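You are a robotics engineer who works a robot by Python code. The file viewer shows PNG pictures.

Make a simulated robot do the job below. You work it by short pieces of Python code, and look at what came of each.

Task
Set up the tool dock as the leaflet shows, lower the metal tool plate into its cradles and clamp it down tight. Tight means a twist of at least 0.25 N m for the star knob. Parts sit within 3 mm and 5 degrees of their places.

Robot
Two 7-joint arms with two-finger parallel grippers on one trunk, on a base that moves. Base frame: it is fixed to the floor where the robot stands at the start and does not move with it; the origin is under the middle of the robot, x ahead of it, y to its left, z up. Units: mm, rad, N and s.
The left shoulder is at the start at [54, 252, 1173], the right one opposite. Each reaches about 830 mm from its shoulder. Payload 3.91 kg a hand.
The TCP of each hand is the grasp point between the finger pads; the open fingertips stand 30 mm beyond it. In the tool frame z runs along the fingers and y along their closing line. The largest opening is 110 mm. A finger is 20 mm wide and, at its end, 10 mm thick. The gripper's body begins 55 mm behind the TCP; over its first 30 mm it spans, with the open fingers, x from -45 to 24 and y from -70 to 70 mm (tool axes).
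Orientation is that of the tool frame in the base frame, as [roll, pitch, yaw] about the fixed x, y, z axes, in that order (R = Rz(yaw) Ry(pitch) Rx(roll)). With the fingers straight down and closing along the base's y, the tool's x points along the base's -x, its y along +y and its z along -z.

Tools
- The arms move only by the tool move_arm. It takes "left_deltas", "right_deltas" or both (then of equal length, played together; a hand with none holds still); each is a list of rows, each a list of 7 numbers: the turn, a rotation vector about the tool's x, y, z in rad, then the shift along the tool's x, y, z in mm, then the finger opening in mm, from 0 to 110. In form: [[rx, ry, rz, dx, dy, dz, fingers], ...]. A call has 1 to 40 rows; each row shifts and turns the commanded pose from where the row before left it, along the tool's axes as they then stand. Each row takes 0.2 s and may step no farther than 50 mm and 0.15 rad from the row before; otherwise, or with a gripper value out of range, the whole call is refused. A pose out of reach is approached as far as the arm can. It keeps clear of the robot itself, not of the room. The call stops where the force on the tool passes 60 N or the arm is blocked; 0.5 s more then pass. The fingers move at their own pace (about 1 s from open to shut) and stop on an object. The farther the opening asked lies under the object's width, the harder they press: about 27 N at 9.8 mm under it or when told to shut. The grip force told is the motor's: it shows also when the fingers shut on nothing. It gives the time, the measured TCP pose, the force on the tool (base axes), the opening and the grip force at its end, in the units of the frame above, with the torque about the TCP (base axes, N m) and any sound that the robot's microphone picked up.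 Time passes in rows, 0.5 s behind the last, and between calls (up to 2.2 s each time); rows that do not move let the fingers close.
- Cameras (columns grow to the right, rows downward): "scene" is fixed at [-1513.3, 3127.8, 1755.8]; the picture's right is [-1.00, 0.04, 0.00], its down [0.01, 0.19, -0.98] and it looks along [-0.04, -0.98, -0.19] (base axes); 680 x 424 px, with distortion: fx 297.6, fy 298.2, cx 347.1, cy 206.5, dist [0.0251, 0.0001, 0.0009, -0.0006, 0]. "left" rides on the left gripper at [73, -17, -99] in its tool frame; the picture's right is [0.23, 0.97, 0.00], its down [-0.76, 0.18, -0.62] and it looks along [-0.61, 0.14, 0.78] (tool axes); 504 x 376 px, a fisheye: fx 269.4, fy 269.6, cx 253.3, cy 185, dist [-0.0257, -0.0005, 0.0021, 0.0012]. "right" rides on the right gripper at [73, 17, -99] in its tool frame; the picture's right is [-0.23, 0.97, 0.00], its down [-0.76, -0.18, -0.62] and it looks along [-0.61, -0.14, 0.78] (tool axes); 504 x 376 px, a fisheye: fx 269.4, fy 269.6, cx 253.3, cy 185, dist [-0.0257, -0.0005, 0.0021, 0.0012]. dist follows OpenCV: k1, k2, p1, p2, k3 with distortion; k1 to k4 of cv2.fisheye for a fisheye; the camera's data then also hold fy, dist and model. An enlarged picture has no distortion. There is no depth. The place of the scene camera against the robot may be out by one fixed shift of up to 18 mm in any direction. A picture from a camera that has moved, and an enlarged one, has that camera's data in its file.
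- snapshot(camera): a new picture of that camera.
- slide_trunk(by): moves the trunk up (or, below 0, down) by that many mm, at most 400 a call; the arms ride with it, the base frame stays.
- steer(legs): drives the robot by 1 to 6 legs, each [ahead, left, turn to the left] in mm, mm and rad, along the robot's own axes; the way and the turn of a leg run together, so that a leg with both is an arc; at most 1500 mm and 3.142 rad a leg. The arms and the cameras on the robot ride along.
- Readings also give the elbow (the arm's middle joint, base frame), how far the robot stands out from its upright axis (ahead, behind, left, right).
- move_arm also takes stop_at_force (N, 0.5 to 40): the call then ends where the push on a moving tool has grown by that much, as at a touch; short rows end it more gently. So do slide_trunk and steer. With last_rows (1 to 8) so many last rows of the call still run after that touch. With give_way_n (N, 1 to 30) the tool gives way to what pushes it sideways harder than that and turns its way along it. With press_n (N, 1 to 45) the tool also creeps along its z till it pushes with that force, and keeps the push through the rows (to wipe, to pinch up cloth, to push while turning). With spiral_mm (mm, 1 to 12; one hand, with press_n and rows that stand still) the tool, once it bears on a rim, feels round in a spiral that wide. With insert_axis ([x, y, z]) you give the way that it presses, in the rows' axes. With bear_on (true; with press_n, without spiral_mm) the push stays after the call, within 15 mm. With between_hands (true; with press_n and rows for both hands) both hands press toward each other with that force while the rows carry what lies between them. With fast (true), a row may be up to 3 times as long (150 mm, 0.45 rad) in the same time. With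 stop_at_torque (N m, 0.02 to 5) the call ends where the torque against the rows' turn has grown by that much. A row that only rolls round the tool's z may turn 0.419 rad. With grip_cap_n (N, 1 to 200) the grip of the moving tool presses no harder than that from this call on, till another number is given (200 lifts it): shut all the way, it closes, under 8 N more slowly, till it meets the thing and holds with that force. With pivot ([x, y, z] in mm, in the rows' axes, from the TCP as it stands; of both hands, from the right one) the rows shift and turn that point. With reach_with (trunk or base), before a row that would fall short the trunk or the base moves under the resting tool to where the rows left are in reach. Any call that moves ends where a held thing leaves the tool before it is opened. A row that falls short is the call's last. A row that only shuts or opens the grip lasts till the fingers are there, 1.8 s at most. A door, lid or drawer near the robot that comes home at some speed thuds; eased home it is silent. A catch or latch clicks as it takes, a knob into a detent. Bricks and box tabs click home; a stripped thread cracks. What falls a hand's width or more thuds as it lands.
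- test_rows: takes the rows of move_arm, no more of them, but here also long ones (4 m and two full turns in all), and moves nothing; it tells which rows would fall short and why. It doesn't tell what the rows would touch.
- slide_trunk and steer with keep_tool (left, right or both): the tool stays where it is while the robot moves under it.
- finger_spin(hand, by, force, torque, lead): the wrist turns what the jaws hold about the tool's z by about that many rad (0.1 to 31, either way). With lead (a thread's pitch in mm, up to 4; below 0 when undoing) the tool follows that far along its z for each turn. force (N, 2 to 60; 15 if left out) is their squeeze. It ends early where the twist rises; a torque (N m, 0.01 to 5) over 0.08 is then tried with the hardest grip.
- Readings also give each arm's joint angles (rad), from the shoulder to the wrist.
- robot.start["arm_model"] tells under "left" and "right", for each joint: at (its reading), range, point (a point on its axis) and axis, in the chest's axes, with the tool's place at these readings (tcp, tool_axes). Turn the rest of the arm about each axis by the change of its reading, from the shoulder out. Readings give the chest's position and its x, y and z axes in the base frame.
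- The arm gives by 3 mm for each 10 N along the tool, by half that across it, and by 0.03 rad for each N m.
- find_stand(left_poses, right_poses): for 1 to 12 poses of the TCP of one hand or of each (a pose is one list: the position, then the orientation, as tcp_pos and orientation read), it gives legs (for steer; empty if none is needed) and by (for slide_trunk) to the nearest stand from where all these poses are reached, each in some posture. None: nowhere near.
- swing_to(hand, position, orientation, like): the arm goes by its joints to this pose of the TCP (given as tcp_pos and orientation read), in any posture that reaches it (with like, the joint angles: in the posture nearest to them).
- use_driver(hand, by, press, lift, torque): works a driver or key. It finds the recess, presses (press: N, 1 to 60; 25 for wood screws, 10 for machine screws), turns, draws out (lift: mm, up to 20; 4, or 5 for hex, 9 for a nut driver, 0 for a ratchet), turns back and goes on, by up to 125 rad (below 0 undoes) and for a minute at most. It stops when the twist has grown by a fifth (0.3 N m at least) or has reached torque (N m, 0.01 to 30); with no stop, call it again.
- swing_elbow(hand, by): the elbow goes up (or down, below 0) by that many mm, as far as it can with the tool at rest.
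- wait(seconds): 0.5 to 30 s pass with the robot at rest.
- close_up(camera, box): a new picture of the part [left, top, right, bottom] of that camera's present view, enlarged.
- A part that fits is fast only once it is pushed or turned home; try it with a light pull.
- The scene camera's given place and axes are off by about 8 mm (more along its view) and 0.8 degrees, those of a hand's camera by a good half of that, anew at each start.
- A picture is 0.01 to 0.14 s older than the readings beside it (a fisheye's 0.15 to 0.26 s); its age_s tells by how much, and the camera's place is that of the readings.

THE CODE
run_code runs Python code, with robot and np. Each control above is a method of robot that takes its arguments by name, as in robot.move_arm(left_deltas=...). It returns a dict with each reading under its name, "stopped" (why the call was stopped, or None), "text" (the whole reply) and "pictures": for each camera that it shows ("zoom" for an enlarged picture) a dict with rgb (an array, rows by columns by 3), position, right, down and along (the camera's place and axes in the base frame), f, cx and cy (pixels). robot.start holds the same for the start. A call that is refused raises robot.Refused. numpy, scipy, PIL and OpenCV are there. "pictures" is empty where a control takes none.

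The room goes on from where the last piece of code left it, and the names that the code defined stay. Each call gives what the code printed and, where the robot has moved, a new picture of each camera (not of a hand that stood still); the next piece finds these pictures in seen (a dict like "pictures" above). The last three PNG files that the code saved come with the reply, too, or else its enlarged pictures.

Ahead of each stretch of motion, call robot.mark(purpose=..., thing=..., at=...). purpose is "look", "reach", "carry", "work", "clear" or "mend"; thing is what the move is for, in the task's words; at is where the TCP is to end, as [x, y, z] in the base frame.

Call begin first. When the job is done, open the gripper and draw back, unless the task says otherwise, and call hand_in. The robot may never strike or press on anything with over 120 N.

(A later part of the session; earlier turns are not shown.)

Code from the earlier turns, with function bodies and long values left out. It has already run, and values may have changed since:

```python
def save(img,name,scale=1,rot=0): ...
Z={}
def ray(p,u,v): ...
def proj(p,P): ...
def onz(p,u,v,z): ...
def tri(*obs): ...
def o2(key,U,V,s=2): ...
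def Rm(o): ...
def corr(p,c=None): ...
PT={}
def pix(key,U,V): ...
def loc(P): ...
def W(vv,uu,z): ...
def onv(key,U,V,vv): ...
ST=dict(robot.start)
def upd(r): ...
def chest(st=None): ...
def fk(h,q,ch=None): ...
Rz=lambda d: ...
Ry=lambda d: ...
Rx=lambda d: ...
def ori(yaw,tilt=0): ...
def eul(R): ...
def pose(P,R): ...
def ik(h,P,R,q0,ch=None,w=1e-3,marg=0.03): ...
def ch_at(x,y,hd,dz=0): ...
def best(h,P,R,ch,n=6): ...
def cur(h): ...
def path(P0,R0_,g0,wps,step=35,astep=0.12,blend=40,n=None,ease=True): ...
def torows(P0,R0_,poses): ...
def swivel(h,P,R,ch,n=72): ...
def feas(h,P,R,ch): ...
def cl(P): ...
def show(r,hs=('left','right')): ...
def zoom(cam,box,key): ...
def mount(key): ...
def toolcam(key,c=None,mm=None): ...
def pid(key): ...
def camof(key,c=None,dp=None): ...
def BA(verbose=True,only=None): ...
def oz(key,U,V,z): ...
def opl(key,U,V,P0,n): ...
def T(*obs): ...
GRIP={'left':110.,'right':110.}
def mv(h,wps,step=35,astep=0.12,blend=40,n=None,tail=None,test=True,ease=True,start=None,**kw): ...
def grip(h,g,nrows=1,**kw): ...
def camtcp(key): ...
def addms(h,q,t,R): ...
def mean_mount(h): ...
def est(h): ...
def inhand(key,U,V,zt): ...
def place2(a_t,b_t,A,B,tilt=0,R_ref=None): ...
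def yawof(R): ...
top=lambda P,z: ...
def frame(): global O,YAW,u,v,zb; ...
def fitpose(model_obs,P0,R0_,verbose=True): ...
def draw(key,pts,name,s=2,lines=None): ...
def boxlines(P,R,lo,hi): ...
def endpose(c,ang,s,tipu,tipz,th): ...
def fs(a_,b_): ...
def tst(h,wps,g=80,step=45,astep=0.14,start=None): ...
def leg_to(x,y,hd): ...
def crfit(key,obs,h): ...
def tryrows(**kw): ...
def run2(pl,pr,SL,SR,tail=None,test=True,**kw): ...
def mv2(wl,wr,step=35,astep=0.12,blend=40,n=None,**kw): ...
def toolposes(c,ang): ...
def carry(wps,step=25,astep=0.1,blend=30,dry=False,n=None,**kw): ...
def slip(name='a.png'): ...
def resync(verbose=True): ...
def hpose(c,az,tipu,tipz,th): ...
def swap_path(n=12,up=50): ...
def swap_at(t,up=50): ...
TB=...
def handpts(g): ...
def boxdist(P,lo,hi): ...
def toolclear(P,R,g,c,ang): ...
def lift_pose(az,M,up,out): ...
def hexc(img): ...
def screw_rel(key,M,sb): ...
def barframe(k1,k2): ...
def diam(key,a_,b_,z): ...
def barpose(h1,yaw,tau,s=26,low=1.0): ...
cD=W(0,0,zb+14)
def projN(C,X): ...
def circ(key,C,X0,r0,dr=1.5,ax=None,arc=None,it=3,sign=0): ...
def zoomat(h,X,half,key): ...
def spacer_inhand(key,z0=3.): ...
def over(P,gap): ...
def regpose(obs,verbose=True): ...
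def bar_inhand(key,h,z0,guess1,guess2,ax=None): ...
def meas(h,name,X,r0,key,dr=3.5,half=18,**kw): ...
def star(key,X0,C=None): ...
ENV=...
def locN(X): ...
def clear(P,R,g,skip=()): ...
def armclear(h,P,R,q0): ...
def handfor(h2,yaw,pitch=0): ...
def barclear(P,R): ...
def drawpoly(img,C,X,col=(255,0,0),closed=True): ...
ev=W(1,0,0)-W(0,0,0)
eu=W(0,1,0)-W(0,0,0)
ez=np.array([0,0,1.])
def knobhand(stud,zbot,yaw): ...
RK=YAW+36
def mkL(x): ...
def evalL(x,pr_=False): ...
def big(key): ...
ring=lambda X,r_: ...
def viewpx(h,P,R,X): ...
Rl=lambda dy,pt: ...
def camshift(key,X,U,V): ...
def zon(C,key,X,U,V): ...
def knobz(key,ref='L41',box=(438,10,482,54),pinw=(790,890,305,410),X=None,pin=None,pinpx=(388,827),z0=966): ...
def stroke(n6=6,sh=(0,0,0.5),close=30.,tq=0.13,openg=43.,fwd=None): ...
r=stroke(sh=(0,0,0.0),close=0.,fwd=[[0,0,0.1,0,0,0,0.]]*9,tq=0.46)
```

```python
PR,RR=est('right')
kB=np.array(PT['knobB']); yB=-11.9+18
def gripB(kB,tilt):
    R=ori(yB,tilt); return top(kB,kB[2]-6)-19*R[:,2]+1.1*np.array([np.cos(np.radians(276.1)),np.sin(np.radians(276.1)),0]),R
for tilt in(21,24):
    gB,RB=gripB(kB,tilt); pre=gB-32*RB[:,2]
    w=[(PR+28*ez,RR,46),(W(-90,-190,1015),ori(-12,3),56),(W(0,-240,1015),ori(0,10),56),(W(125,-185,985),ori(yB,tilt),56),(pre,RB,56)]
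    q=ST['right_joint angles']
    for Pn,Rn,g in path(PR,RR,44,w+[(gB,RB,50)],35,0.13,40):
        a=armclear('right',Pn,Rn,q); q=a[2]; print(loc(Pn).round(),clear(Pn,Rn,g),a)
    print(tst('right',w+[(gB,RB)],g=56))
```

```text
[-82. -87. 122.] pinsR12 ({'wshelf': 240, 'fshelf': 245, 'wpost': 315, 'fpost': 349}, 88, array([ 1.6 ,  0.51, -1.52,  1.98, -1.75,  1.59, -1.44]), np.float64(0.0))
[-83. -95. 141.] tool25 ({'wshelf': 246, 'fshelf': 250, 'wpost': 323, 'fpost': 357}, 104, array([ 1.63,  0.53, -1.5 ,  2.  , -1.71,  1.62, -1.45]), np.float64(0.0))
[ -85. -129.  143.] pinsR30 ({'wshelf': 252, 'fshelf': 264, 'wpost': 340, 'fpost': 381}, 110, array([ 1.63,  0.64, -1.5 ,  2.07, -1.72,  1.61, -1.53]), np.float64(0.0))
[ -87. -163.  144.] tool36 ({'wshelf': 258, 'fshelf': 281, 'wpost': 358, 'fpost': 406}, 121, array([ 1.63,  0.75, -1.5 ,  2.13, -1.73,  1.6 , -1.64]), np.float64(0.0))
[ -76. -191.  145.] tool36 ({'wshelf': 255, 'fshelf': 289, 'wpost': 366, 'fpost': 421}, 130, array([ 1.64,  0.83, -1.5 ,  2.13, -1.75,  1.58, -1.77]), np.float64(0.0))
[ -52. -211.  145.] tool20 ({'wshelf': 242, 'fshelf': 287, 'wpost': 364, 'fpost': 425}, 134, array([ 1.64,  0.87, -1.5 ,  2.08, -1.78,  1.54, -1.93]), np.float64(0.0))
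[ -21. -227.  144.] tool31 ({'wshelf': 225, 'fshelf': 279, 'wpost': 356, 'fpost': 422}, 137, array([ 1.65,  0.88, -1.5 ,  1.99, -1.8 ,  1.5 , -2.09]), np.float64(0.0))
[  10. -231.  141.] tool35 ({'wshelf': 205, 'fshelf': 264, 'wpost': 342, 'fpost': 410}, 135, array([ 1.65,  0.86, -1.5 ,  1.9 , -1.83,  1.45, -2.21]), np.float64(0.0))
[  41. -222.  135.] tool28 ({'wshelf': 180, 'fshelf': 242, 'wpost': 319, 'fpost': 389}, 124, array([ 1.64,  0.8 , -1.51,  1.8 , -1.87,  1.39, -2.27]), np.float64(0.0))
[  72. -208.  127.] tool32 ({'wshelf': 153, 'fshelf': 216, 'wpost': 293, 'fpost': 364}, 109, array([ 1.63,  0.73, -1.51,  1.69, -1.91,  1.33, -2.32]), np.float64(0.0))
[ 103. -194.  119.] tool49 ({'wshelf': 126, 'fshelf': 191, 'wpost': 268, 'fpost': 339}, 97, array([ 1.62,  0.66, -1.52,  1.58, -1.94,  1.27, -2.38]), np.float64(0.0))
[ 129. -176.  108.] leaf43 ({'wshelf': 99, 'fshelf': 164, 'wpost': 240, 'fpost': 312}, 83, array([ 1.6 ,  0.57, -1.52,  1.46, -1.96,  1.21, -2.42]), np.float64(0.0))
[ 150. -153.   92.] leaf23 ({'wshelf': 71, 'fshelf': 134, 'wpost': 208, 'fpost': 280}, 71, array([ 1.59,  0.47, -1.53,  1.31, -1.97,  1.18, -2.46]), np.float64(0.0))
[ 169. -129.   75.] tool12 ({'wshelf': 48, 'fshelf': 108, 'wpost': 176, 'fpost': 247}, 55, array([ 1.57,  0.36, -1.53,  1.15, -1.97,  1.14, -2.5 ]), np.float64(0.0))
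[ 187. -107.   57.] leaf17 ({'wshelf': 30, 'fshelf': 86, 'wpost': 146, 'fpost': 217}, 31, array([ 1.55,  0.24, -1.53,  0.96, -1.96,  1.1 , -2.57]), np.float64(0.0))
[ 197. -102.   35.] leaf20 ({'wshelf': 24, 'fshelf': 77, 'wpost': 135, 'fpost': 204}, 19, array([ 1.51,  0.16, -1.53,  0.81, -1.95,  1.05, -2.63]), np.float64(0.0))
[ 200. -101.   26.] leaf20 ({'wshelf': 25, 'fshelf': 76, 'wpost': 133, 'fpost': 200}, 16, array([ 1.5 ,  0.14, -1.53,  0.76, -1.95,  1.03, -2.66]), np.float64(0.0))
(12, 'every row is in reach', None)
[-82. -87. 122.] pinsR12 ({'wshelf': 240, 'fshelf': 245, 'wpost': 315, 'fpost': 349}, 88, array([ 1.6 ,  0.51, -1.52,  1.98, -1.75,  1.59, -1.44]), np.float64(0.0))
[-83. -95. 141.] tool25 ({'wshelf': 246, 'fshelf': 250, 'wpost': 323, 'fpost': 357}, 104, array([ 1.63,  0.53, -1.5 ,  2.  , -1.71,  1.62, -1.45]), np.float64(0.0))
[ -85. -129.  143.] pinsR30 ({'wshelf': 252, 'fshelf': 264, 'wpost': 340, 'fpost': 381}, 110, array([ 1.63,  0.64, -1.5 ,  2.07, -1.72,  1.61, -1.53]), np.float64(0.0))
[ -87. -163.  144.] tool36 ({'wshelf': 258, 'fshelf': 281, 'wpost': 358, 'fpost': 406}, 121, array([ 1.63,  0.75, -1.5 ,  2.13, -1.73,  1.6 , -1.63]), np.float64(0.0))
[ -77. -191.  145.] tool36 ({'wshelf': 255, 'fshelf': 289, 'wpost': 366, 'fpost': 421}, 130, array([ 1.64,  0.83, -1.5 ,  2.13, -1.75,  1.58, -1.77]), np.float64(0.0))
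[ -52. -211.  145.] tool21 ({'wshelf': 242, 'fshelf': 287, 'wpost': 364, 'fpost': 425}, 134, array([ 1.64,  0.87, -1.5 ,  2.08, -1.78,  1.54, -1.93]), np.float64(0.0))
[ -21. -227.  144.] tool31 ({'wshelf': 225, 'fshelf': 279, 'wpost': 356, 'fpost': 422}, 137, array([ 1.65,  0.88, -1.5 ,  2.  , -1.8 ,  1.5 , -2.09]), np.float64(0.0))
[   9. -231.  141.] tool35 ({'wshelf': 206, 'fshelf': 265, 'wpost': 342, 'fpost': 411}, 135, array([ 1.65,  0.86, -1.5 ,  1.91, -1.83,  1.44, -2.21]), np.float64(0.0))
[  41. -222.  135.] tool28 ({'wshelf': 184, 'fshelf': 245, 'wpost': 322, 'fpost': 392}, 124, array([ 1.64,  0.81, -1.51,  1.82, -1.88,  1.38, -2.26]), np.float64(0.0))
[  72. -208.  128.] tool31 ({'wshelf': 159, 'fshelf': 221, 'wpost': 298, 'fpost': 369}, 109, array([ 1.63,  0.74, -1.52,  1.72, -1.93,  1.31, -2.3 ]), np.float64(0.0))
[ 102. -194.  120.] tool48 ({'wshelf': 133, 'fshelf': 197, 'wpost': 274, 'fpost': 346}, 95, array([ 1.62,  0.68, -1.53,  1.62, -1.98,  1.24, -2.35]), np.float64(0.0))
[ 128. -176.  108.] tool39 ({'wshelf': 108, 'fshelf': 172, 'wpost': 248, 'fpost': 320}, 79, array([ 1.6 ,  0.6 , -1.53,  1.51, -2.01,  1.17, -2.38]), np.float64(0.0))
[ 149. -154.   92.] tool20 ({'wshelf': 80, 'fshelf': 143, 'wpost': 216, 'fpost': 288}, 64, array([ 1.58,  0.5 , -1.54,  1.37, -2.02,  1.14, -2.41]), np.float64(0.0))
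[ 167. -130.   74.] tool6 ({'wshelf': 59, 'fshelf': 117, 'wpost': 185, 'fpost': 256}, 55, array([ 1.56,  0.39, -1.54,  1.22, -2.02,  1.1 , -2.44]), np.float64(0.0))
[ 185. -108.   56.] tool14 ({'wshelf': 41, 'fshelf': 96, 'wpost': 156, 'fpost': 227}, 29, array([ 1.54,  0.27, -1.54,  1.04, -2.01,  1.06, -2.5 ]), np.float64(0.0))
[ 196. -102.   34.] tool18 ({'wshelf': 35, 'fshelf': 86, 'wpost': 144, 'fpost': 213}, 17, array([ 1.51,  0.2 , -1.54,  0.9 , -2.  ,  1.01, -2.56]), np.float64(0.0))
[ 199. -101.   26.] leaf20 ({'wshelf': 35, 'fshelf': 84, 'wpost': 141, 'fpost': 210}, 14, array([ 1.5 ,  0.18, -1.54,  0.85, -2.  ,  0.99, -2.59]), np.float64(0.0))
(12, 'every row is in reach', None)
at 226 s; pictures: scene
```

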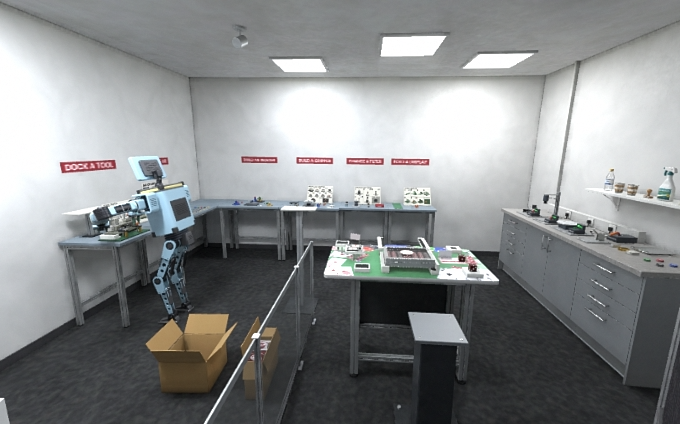

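```python
gB,RB=gripB(kB,21.5); pre=gB-30*RB[:,2]
w=[(PR+30*ez,RR,46),(W(-95,-200,1015),ori(-12,3),54),(W(0,-255,1015),ori(0,10),54),(W(148,-190,1000),ori(yB,20),54),(W(178,-116,962),RB,54),(pre,RB,54)]
q=np.array(ST['right_joint angles'])
for Pn,Rn,g in path(PR,RR,44,w,35,0.13,35):
    a=armclear('right',Pn,Rn,q); q=a[2]; print(loc(Pn).round(),clear(Pn,Rn,g),a[0]['wshelf'],a[1],fk('right',q)[2][3].round())
for dq in(-0.5,-0.25,0,0.25,0.5):
    q0=q+np.array([dq*0.45,0,-dq,0,dq*0.9,0,0]); a=armclear('right',gB,RB,q0); print(dq,a[1],fk('right',a[2])[2][3].round(),armclear('right',pre,RB,q0)[1])
```

```text
[-82. -87. 122.] pinsR12 240 87 [ 391. -251. 1181.]
[-83. -93. 142.] tool25 246 105 [ 389. -257. 1191.]
[ -87. -125.  144.] pinsR31 253 111 [ 371. -285. 1193.]
[ -90. -159.  144.] tool39 260 121 [ 347. -313. 1199.]
[ -89. -190.  145.] tool48 264 134 [ 326. -333. 1202.]
[ -71. -213.  145.] tool37 257 140 [ 311. -346. 1205.]
[ -42. -231.  145.] tool36 241 144 [ 306. -350. 1208.]
[ -13. -245.  144.] tool50 226 149 [ 303. -352. 1208.]
[  18. -246.  143.] tool50 205 146 [ 314. -344. 1206.]
[  49. -234.  140.] tool42 179 136 [ 331. -329. 1204.]
[  80. -220.  137.] tool46 152 125 [ 350. -310. 1202.]
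[ 111. -206.  134.] leaf62 125 118 [ 365. -293. 1197.]
[ 139. -190.  128.] leaf35 99 112 [ 381. -271. 1195.]
[ 157. -167.  118.] leaf16 73 100 [ 396. -246. 1186.]
[ 169. -139.  103.] leaf8 54 78 [ 410. -216. 1181.]
[ 180. -115.   84.] leaf11 40 51 [ 419. -187. 1170.]
[ 187. -106.   62.] leaf18 31 33 [ 422. -168. 1159.]
[ 189. -103.   54.] leaf20 29 28 [ 423. -161. 1156.]
-0.5 10 [ 414. -127. 1109.] 17
-0.25 13 [ 419. -132. 1123.] 22
0 16 [ 424. -138. 1142.] 28
0.25 18 [ 430. -136. 1162.] 32
0.5 20 [ 435. -131. 1182.] 36
at 226 s; pictures: none, as the robot has not moved
```

```python
w=[(PR+30*ez,RR,46),(W(-95,-200,1015),ori(-12,3),54),(W(0,-252,1015),ori(0,10),54),(W(138,-185,1003),ori(yB,20),54),(W(173,-114,965),RB,54),(pre,RB,54)]
rows=[[0.]*6+[46.]]+torows(PR,RR,path(PR,RR,46,w,35,0.13,35))+[[0.]*6+[54.]]
if tryrows(right_deltas=rows):
    robot.mark(purpose='reach',thing='star knob',at=gB.round().tolist())
    r=show(robot.move_arm(right_deltas=rows),('right',)); GRIP['right']=54
    zoomat('right',kB,50,'kB'); save(Z['kB'],'a.png',2)
    sB=star('kB',kB); print(sB,kB); PR,RR=est('right'); print(PR,pre)
    print(armclear('right',gB,RB,ST['right_joint angles']))
    print(knobz('L48')); save(Z['L48'],'b.png',2)
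    zoom('scene',[60,165,180,250],'S48'); save(Z['S48'],'c.png',2)
```

```text
t=230.1 stopped=None
 right tcp [754.5, -6.3, 923.4] rpy0 [0.1, -21.4, 5.5] F [0.1, -0.6, -0.1] T [0.0, 0.01, -0.02] gap 54.2 grip 0.0
   q [1.536, 0.23, -1.517, 0.955, -1.981, 1.1, -2.553] elbow [418.4, -166.7, 1153.7]
 right joints allow a turn about the tool's z of: [5.934, -0.349]
 robot x, y, heading: [111.9, 170.3, -0.114]
 chest position: [119.0, 171.1, 1243.1]
 chest axes: [[0.968, -0.1112, -0.2249], [0.1141, 0.9935, 0.0001], [0.2234, -0.0257, 0.9744]]
 stops so far: 1
(array([775.43,  -1.3 , 884.94]), 4.31, np.float64(-21.148326280019315), np.float64(18.9), np.float64(9.0), np.float64(9.0)) [773.73  -1.17 884.94]
[755.32  -6.63 924.85] [755.99  -4.18 924.53]
({'wshelf': 27, 'fshelf': 77, 'wpost': 134, 'fpost': 202}, 16, array([ 1.5 ,  0.15, -1.51,  0.78, -1.97,  1.03, -2.65]), np.float64(0.0))
((np.float64(964.1), np.float64(3.3)), array([440., 538.]), np.int32(1837), (-2, 2))
at 230 s; pictures: scene, right, a.png, b.png, c.png
```

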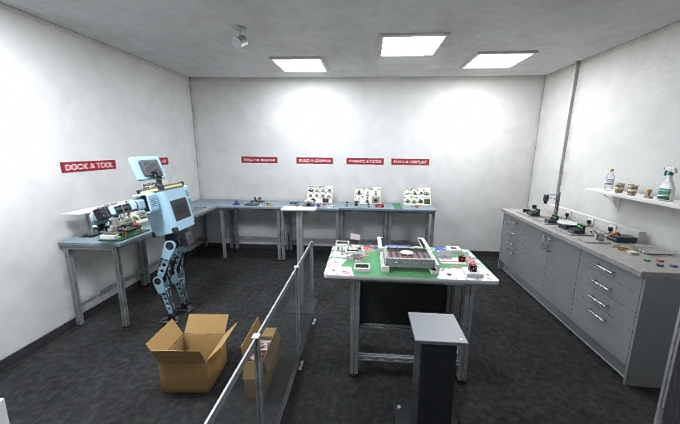

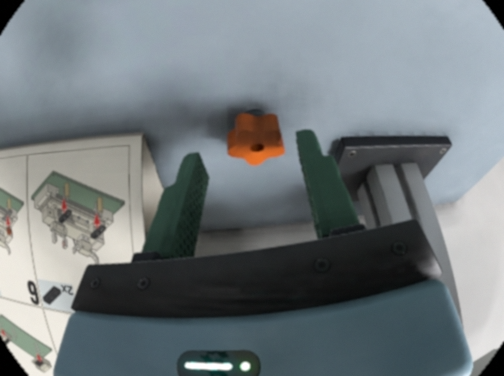

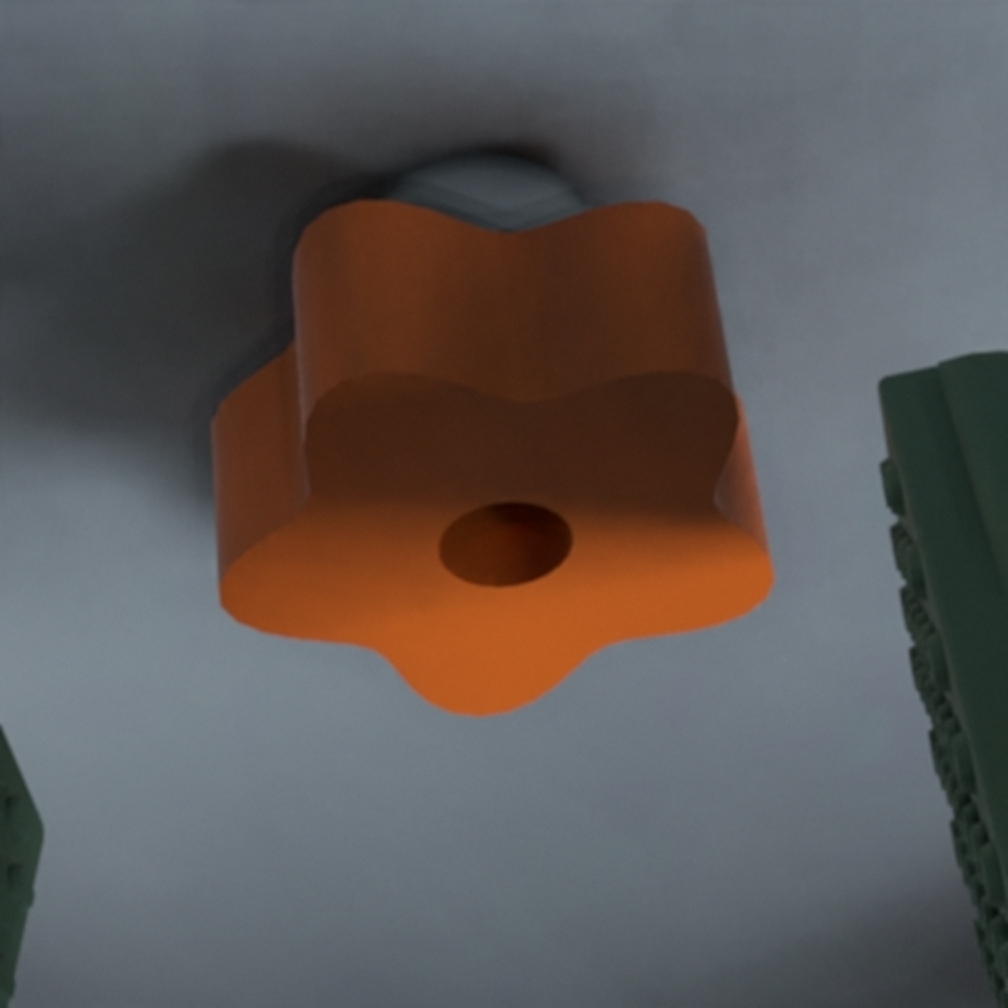

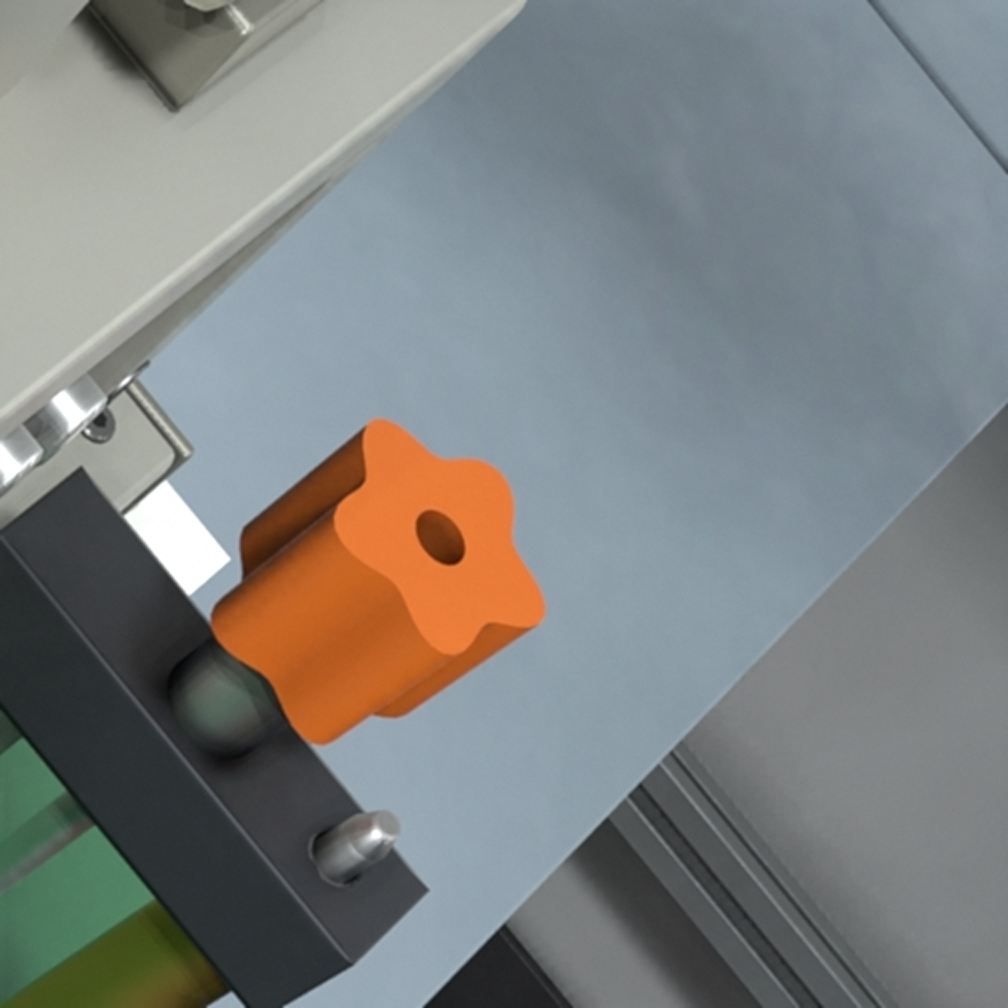

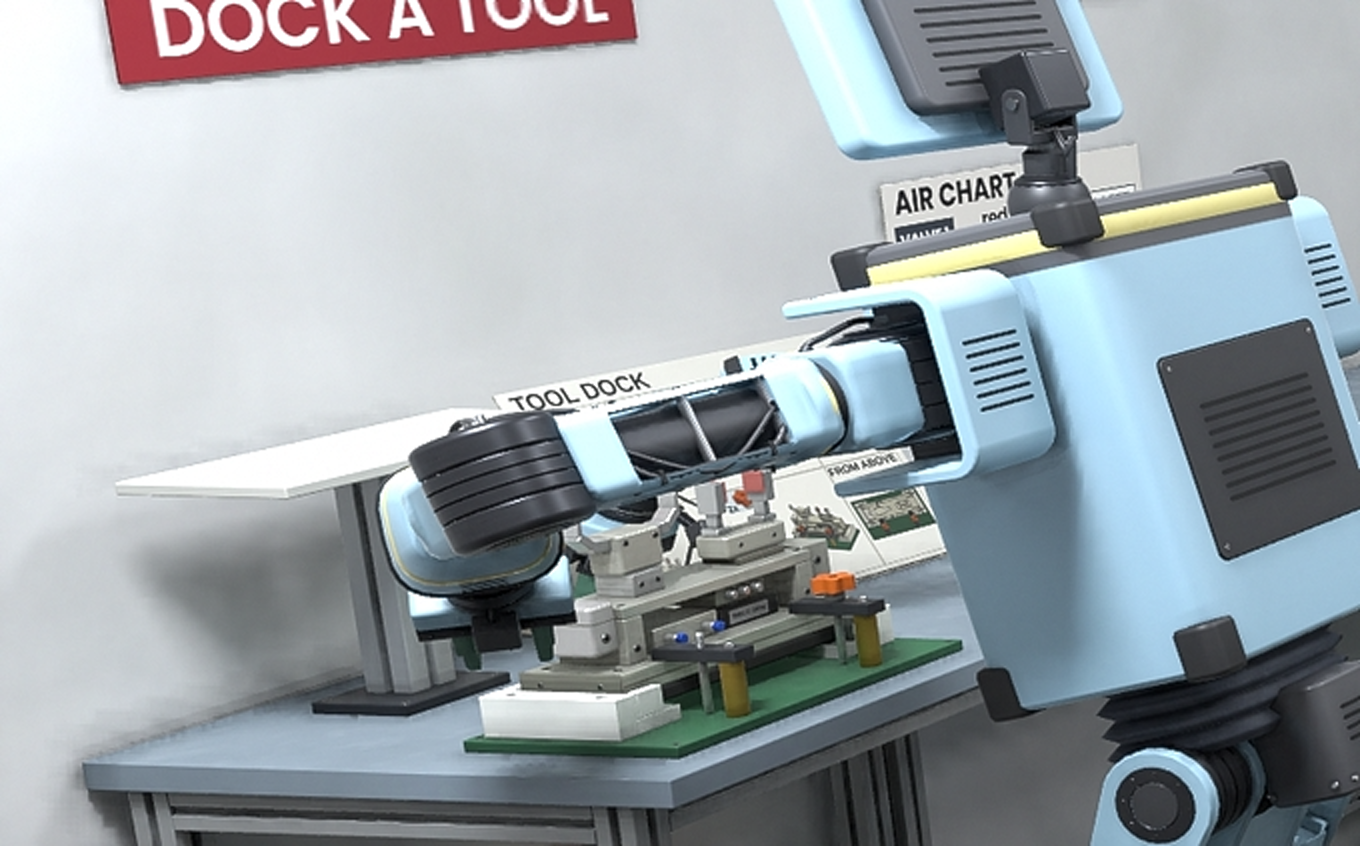

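```python
kB2=oz('kB',505,544,885.7); tip=oz('kB',472,714,885.7); d=tip-kB2; print(kB2,np.degrees(np.arctan2(d[1],d[0])),np.linalg.norm(d))
gB,RB=gripB(kB2,21.5); print(gB,clear(gB,RB,54))
r=mv('right',[(gB,RB,48)],step=13,tail=[0])
zoomat('right',kB2,60,'kB2'); save(Z['kB2'],'a.png',2)
PR,RR=est('right'); print(PR,circ('kB2',camof('kB2'),kB2,4.3,2.5))
```

```text
[774.35  -1.25 885.7 ] -13.401404005548661 18.97841341552305
[767.55  -3.09 897.38] leaf20
t=232.1 stopped=None
 right tcp [766.6, -1.8, 896.4] rpy0 [0.1, -21.7, 5.9] F [1.1, -0.6, 0.6] T [0.0, 0.01, -0.01] gap 34.4 grip 27.1
   q [1.501, 0.15, -1.517, 0.787, -1.969, 1.031, -2.641] elbow [422.0, -136.9, 1142.5]
 right joints allow a turn about the tool's z of: [5.934, -0.349]
 robot x, y, heading: [111.9, 170.3, -0.114]
 chest position: [119.1, 171.2, 1243.0]
 chest axes: [[0.968, -0.1112, -0.2252], [0.1141, 0.9935, 0.0], [0.2237, -0.0257, 0.9743]]
 stops so far: 1
[767.56  -2.8  897.  ] (array([774.26,  -0.88, 885.7 ]), 4.25, 0.03, 72)
at 232 s; pictures: scene, right, a.png
```

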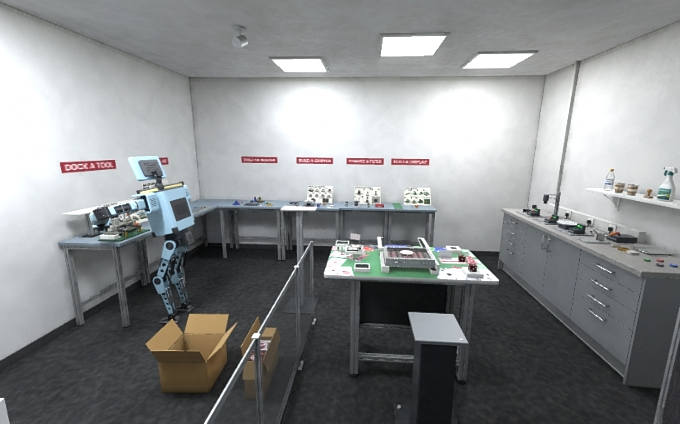

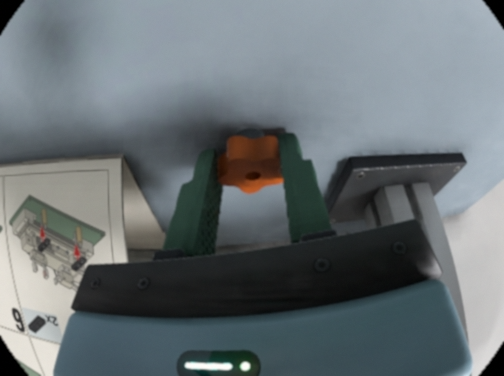

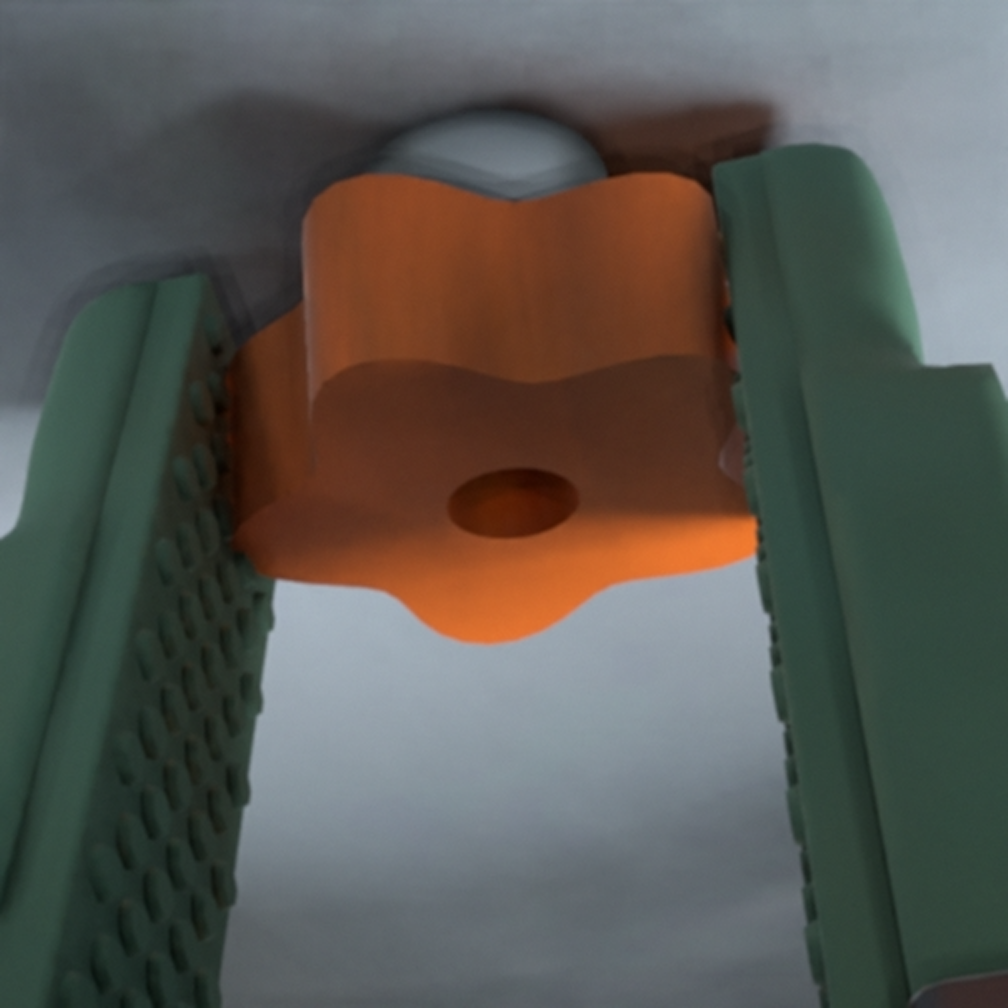

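```python
Kb=circ('kB2',camof('kB2'),kB2,4.3,2.5)[0]; KB_p=RR.T@(Kb-PR); KB_R=RR.T@Rz(yB); print(KB_p,KB_R.round(3))
def knobBhand(X,zbot,yaw):
    R=Rz(yaw)@KB_R.T; return top(X,zbot+26.6)-R@KB_p,R
RY=lambda y: Rz(y)@KB_R.T
kpts=np.array([[r_*np.cos(t),r_*np.sin(t),z] for r_,z in((19.3,0),(19.3,-16),(8.5,-26.6)) for t in np.radians(np.arange(0,360,30))])
ENV['knobR']=([-101,-108,0],[-62,-68,95])
def kclear(P,R):
    X=P+R@KB_p+kpts@(R@KB_R).T; L=locN(X); Xt=(X-cD)@Rz(YAW+180)
    return int(min([boxdist(L,*b_) for b_ in ENV.values()]+[boxdist(Xt,*b_) for b_ in TB]))
w=[(PR-28*RR[:,2],RR),(W(173,-114,965),RR),(W(138,-185,1003),RR),(W(10,-250,1020),RY(0)),(W(-95,-195,1025),RY(2)),(W(-100,-60,1025),RY(14)),(knobBhand(PT['studL'],972,RK)[0]-6*ev-25*eu,RY(RK-3)),knobBhand(PT['studL'],964,RK)]
q=np.array(ST['right_joint angles'])
pp=path(PR,RR,34,[(a,b,34) for a,b in w],35,0.13,35); print(len(pp))
for Pn,Rn,g in pp:
    a=armclear('right',Pn,Rn,q); q=a[2]; print(loc(Pn).round(),clear(Pn,Rn,g),kclear(Pn,Rn),a[0]['wshelf'],a[1],q)
print(tst('right',w+[knobBhand(PT['studL'],940,RK)],g=0))
```

```text
[-2.21  1.2  13.04] [[-0.93  0.   -0.37]
 [ 0.    1.    0.  ]
 [ 0.37  0.   -0.93]]
23
[ 198. -101.   35.] leaf20 60 26 19 [ 1.51  0.17 -1.52  0.83 -1.97  1.05 -2.62]
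[ 188. -104.   58.] leaf19 57 31 30 [ 1.54  0.24 -1.52  0.97 -1.98  1.1  -2.56]
[ 176. -114.   87.] leaf15 49 45 51 [ 1.58  0.32 -1.51  1.12 -1.98  1.16 -2.5 ]
[ 163. -135.  106.] tool23 36 62 77 [ 1.6   0.41 -1.5   1.25 -1.97  1.2  -2.47]
[ 149. -162.  121.] leaf26 29 83 92 [ 1.61  0.51 -1.49  1.37 -1.96  1.23 -2.46]
[ 130. -185.  131.] leaf45 44 110 105 [ 1.62  0.6  -1.48  1.49 -1.96  1.25 -2.43]
[ 103. -203.  137.] tool58 71 141 113 [ 1.62  0.7  -1.48  1.63 -1.97  1.28 -2.36]
[  73. -218.  141.] tool49 59 174 123 [ 1.62  0.79 -1.48  1.77 -1.98  1.3  -2.29]
[  44. -233.  145.] tool51 58 206 136 [ 1.62  0.87 -1.48  1.9  -1.99  1.33 -2.22]
[  14. -242.  149.] tool57 64 237 149 [ 1.61  0.95 -1.48  2.03 -2.01  1.35 -2.15]
[ -16. -236.  151.] tool51 58 262 155 [ 1.61  0.98 -1.48  2.14 -2.02  1.38 -2.08]
[ -46. -221.  152.] tool37 45 286 160 [ 1.6   0.98 -1.48  2.25 -2.05  1.42 -1.99]
[ -75. -204.  154.] tool40 43 310 169 [ 1.6   0.96 -1.49  2.34 -2.07  1.47 -1.89]
[ -92. -181.  155.] tool51 45 324 171 [ 1.6   0.9  -1.5   2.39 -2.08  1.51 -1.82]
[ -97. -150.  155.] knobR32 37 326 165 [ 1.6   0.8  -1.5   2.38 -2.09  1.53 -1.79]
[ -98. -116.  155.] knobR28 21 326 159 [ 1.61  0.69 -1.51  2.34 -2.09  1.55 -1.78]
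[-99. -82. 155.] knobR28 21 326 155 [ 1.61  0.59 -1.52  2.3  -2.09  1.56 -1.77]
[-99. -49. 153.] knobR26 24 324 141 [ 1.61  0.48 -1.53  2.24 -2.09  1.56 -1.79]
[-97. -15. 149.] tool33 36 320 129 [ 1.61  0.39 -1.54  2.16 -2.1   1.54 -1.82]
[-95.  18. 145.] tool29 33 315 120 [ 1.61  0.3  -1.55  2.08 -2.1   1.52 -1.87]
[-93.  51. 140.] tool25 24 310 111 [ 1.61  0.21 -1.56  1.99 -2.11  1.49 -1.92]
[-89.  75. 134.] tool20 14 302 104 [ 1.6   0.15 -1.57  1.91 -2.11  1.46 -1.98]
[-87.  83. 132.] tool18 11 299 101 [ 1.6   0.13 -1.57  1.88 -2.11  1.45 -2.  ]
(17, 'every row is in reach', None)
at 232 s; pictures: scene
```

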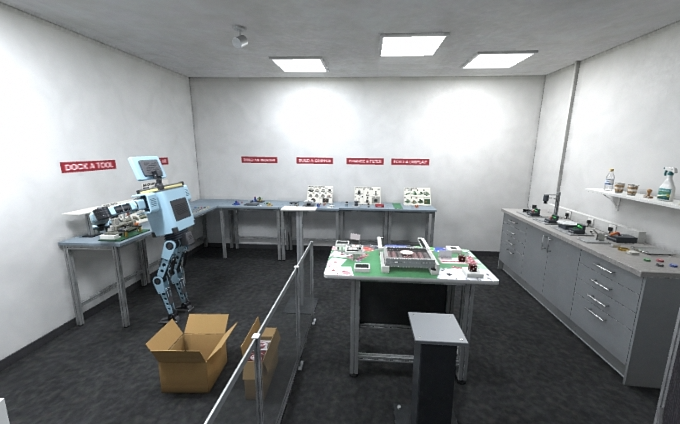

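```python
robot.mark(purpose='carry',thing='star knob',at=knobBhand(PT['studL'],943,RK)[0].round().tolist())
r=mv('right',w,step=35,astep=0.13,blend=35,tail=[0])
PR,RR=est('right')
zoom('right',[195,45,325,205],'R49')
kc=circ('R49',toolcam('R49'),KB_p,4.3,1.2,ax=(KB_R[:,0],KB_R[:,1])); print(kc); K=PR+RR@kc[0]; print(loc(K)-loc(PT['studL']),(RR@KB_R[:,2]).round(3))
img=big('R49'); C=camof('R49'); zbt=938.0
drawpoly(img,C,ring(PT['pinL'],2.0)); drawpoly(img,C,ring(top(PT['studL'],zbt),4)); drawpoly(img,C,ring(PT['studL'],4),(0,255,255)); drawpoly(img,C,ring(K,4.3),(0,255,0)); drawpoly(img,C,ring(K-26.6*ez,8.3),(0,255,0)); drawpoly(img,C,ring(top(PT['pinL'],zbt),4));save(img,'a.png')
zoom('left',[378,48,448,128],'L49'); save(Z['L49'],'b.png',2)
```

```text
t=237.0 stopped=None
 right tcp [502.8, 213.5, 1001.3] rpy0 [0.1, -21.7, 29.7] F [0.6, 0.6, 0.6] T [0.01, 0.02, 0.01] gap 34.4 grip 27.3
   q [1.62, 0.124, -1.585, 1.881, -2.093, 1.428, -1.997] elbow [438.4, -133.3, 1176.3]
 right joints allow a turn about the tool's z of: [5.585, -1.222]
 robot x, y, heading: [111.9, 170.3, -0.114]
 chest position: [119.0, 171.3, 1241.3]
 chest axes: [[0.9676, -0.1111, -0.2266], [0.1141, 0.9935, 0.0], [0.2251, -0.0259, 0.974]]
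 stops so far: 1
(array([-2.1 ,  1.16, 13.  ]), 4.17, 0.04, 72)
[ 0.37  0.41 36.9 ] [ 0. -0.  1.]
at 237 s; pictures: scene, right, a.png, b.png
```

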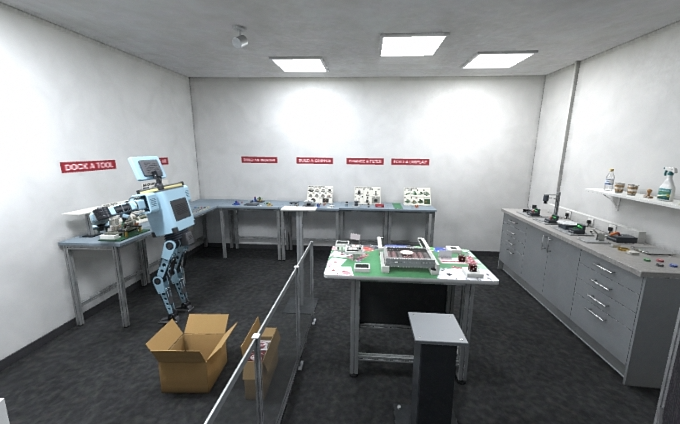

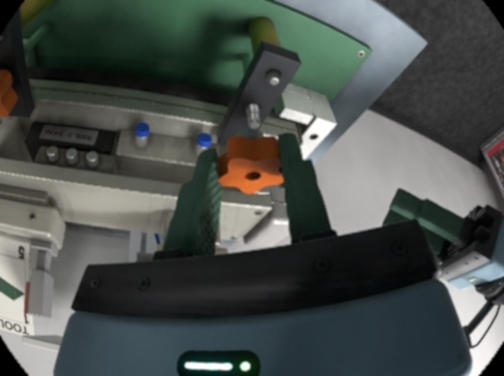

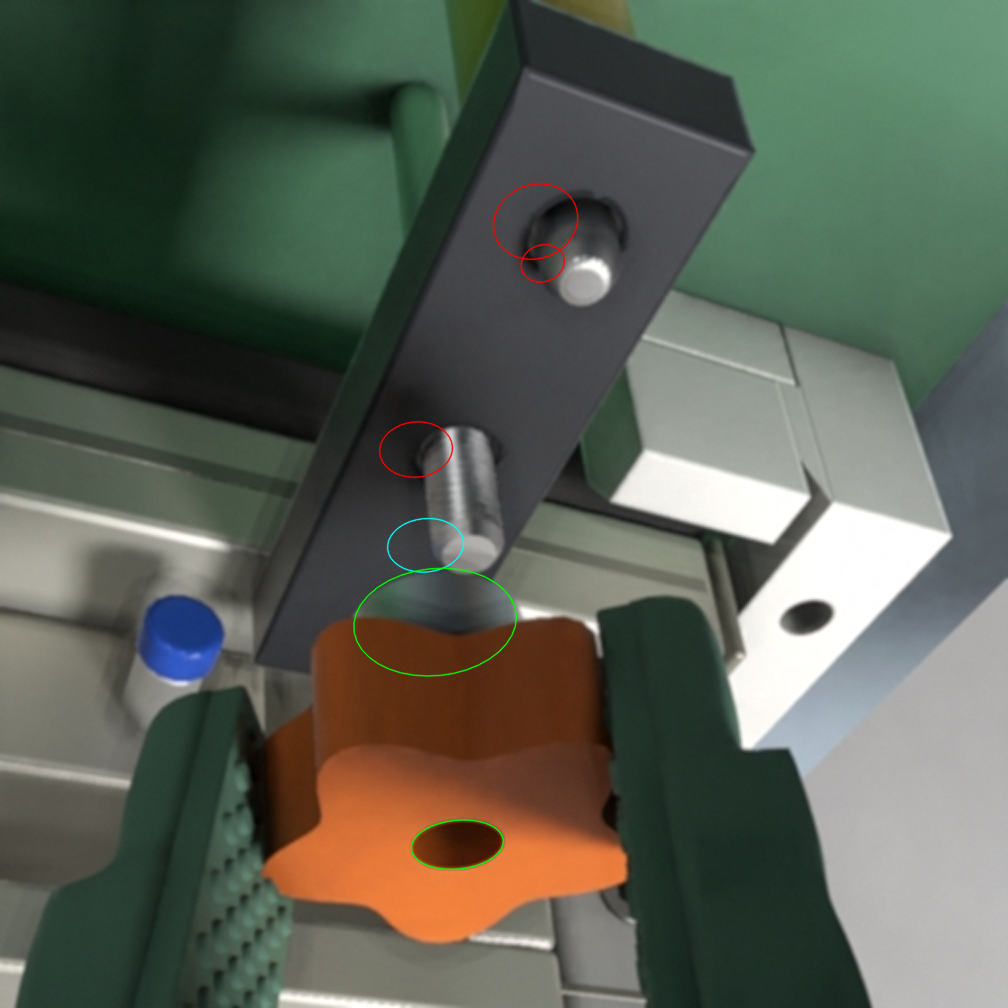

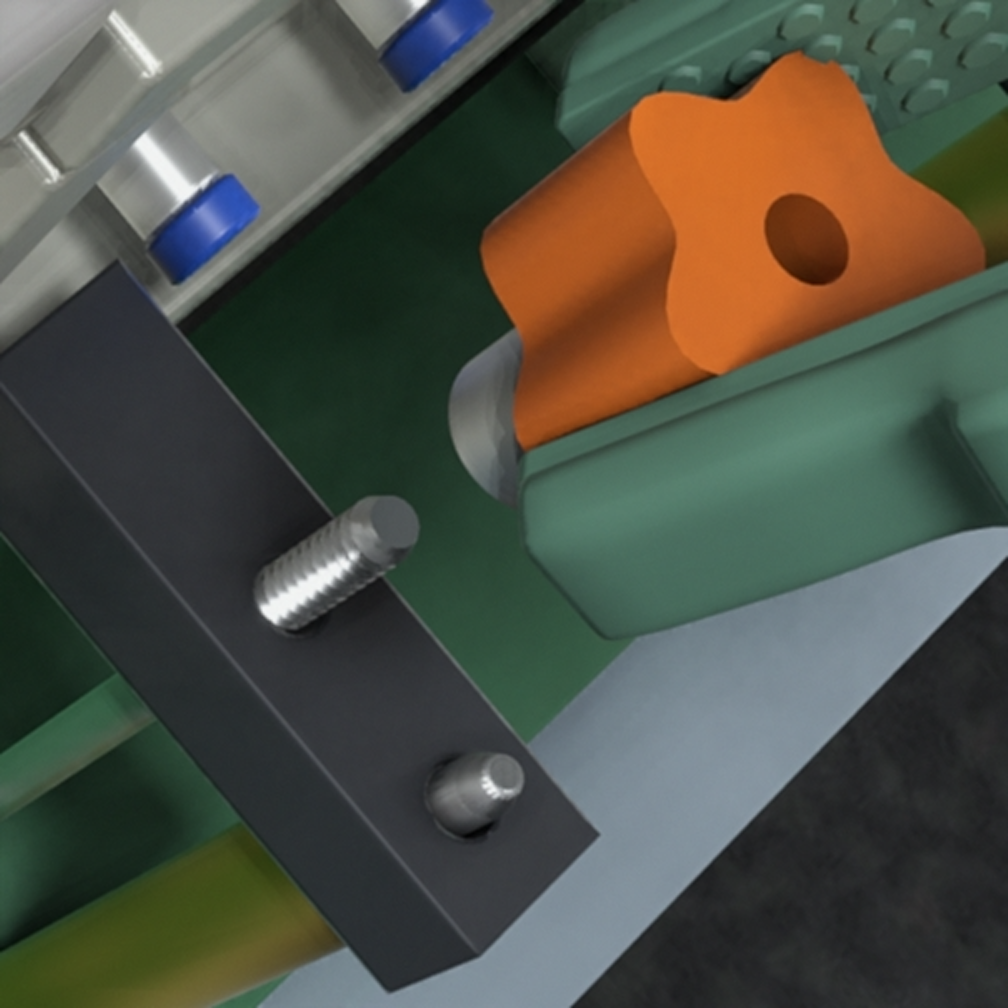

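```python
r=show(robot.wait(seconds=0.5),('right',))
PR,RR=est('right')
zoom('right',[195,45,325,205],'R50')
kc=circ('R50',toolcam('R50'),KB_p,4.3,1.2,ax=(KB_R[:,0],KB_R[:,1])); print(kc); K=PR+RR@kc[0]; print(loc(K)-loc(PT['studL']),(RR@KB_R[:,2]).round(3))
img=big('R50'); C=camof('R50')
drawpoly(img,C,ring(PT['pinL'],2.0)); drawpoly(img,C,ring(top(PT['studL'],zbt),4)); drawpoly(img,C,ring(PT['studL'],3),(0,255,255)); drawpoly(img,C,ring(K,4.3),(0,255,0)); drawpoly(img,C,ring(K-26.6*ez,8.3),(0,255,0)); drawpoly(img,C,ring(top(PT['pinL'],zbt),4));save(img,'a.png')
zoom('left',[378,48,448,128],'L50'); save(Z['L50'],'b.png',2)
```

```text
t=237.5 stopped=None
 right tcp [502.6, 213.2, 1001.6] rpy0 [0.2, -21.7, 29.6] F [0.4, 0.0, 0.2] T [0.0, 0.01, 0.0] gap 34.4 grip 27.4
   q [1.62, 0.126, -1.585, 1.885, -2.093, 1.428, -1.995] elbow [438.4, -133.3, 1176.3]
 robot x, y, heading: [111.9, 170.3, -0.114]
 chest position: [118.9, 171.4, 1241.3]
 chest axes: [[0.9677, -0.1111, -0.2265], [0.1141, 0.9935, 0.0], [0.225, -0.0258, 0.974]]
 stops so far: 1
(array([-2.06,  1.14, 12.98]), 4.17, 0.04, 72)
[ 0.23  0.13 37.33] [ 0. -0.  1.]
at 238 s; pictures: scene, a.png, b.png
```

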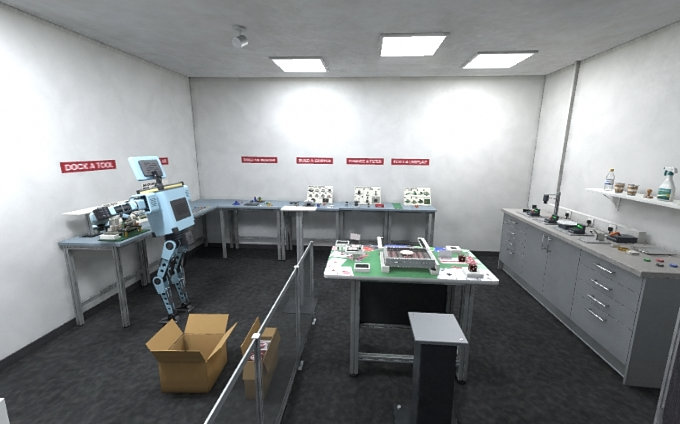

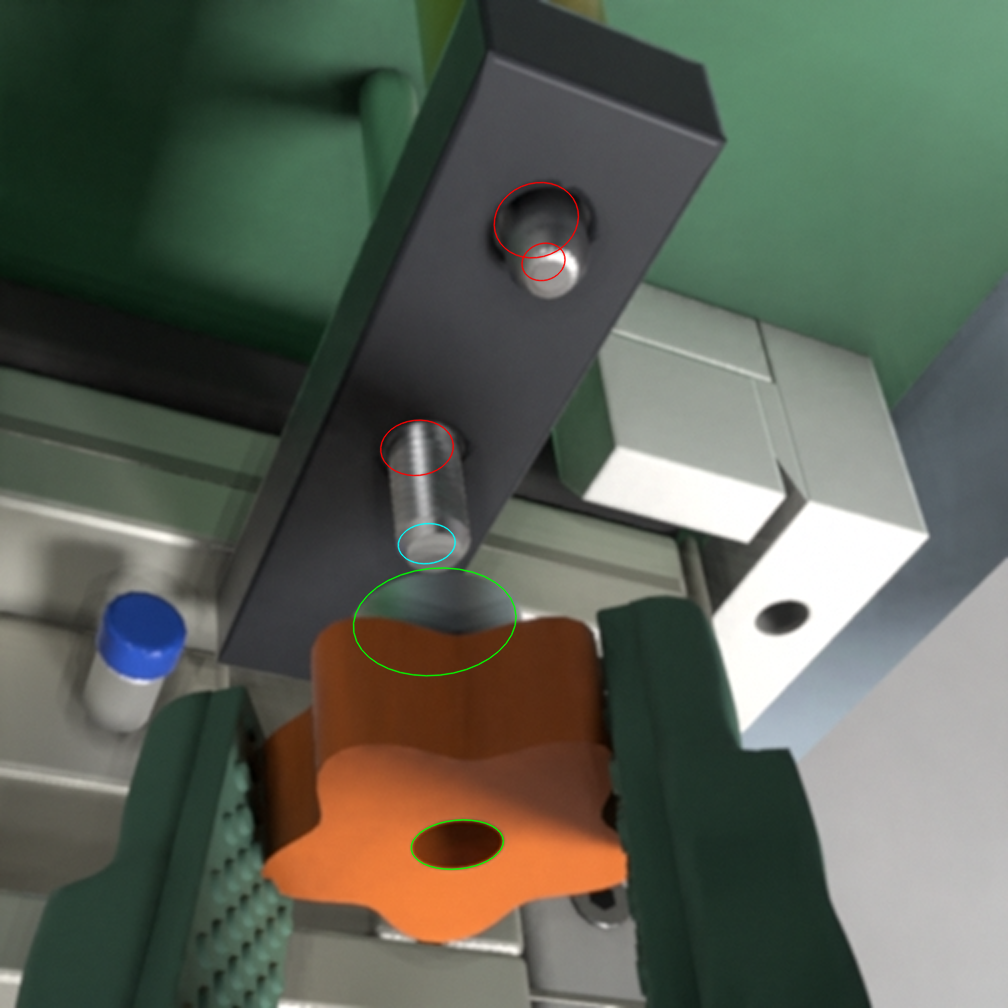

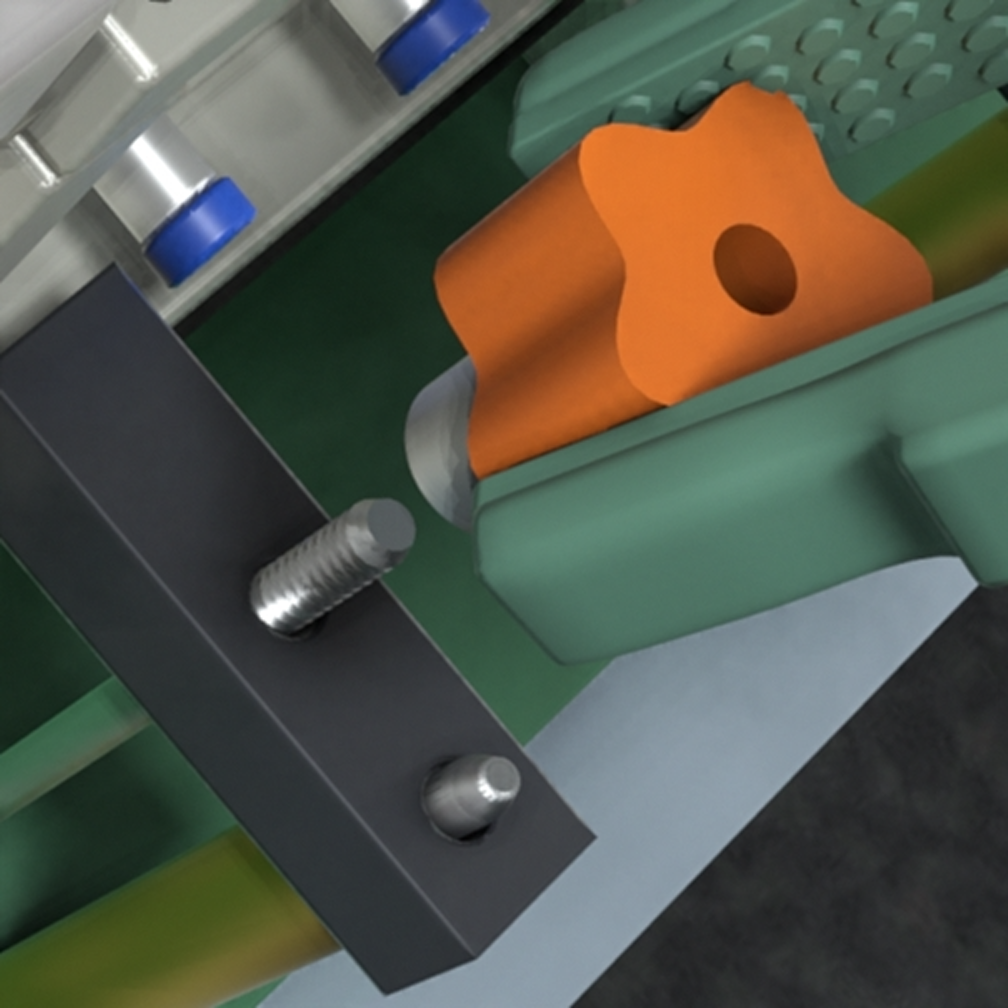

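```python
s1=oz('R50',433,549,952.); print('right cam stud',loc(s1)-loc(PT['studL']),'knob',loc(K)-loc(PT['studL']))
C=camshift('L50',PT['studL'],391,524)
print('pin',zon(C,'L50',PT['pinL'],499,774),'hole',zon(C,'L50',PT['studL'],289,604))
o,d=ray(C,*pix('L50',755,269)); uK=loc(K)[1]-(loc(s1)[1]-loc(PT['studL'])[1]); t=(uK-loc(o)[1])/(d@eu); print('left cam knob',loc(o+t*d)-loc(PT['studL']))
```

```text
right cam stud [ 0.62  1.04 -0.09] knob [ 0.23  0.13 37.33]
pin (np.float64(943.95), np.float64(3.1)) hole (np.float64(938.25), np.float64(9.0))
left cam knob [ 0.51 -0.92 36.29]
at 238 s; pictures: none, as the robot has not moved
```

```python
KB_p=kc[0]; sL=K+0.9*eu
w=[knobBhand(sL,956,RK),knobBhand(sL,939,RK)]
r=mv('right',w,step=2.5,blend=1,stop_at_force=4)
PR,RR=est('right'); print(PR,(PR+RR@KB_p)-top(sL,0))
zoom('left',[378,48,448,128],'L51'); save(Z['L51'],'a.png',2)
zoom('right',[195,45,325,205],'R51'); save(Z['R51'],'b.png',2)
```

```text
t=240.3 stopped=stopped in row 11 (right hand): the force on the tool changed by as much as was asked; the commanded pose now lies on the row's line, as far along as the tool got
 right tcp [503.4, 212.8, 982.8] rpy0 [-0.3, -21.4, 29.1] F [0.4, -0.3, 0.5] T [0.0, 0.03, 0.0] gap 34.4 grip 27.6
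   q [1.595, 0.117, -1.618, 1.866, -2.129, 1.41, -1.981] elbow [434.3, -127.7, 1167.9]
 right joints allow a turn about the tool's z of: [5.585, -1.222]
 robot x, y, heading: [111.9, 170.3, -0.112]
 chest position: [118.9, 171.3, 1241.3]
 chest axes: [[0.9677, -0.1111, -0.2265], [0.1141, 0.9935, 0.0], [0.225, -0.0258, 0.974]]
 stops so far: 1
 stopped in row 11 (right hand): the force on the tool changed by as much as was asked; the commanded pose now lies on the row's line, as far along as the tool got
[504.02 213.1  980.8 ] [  0.91  -0.38 969.47]
at 240 s; pictures: scene, right, a.png, b.png
```

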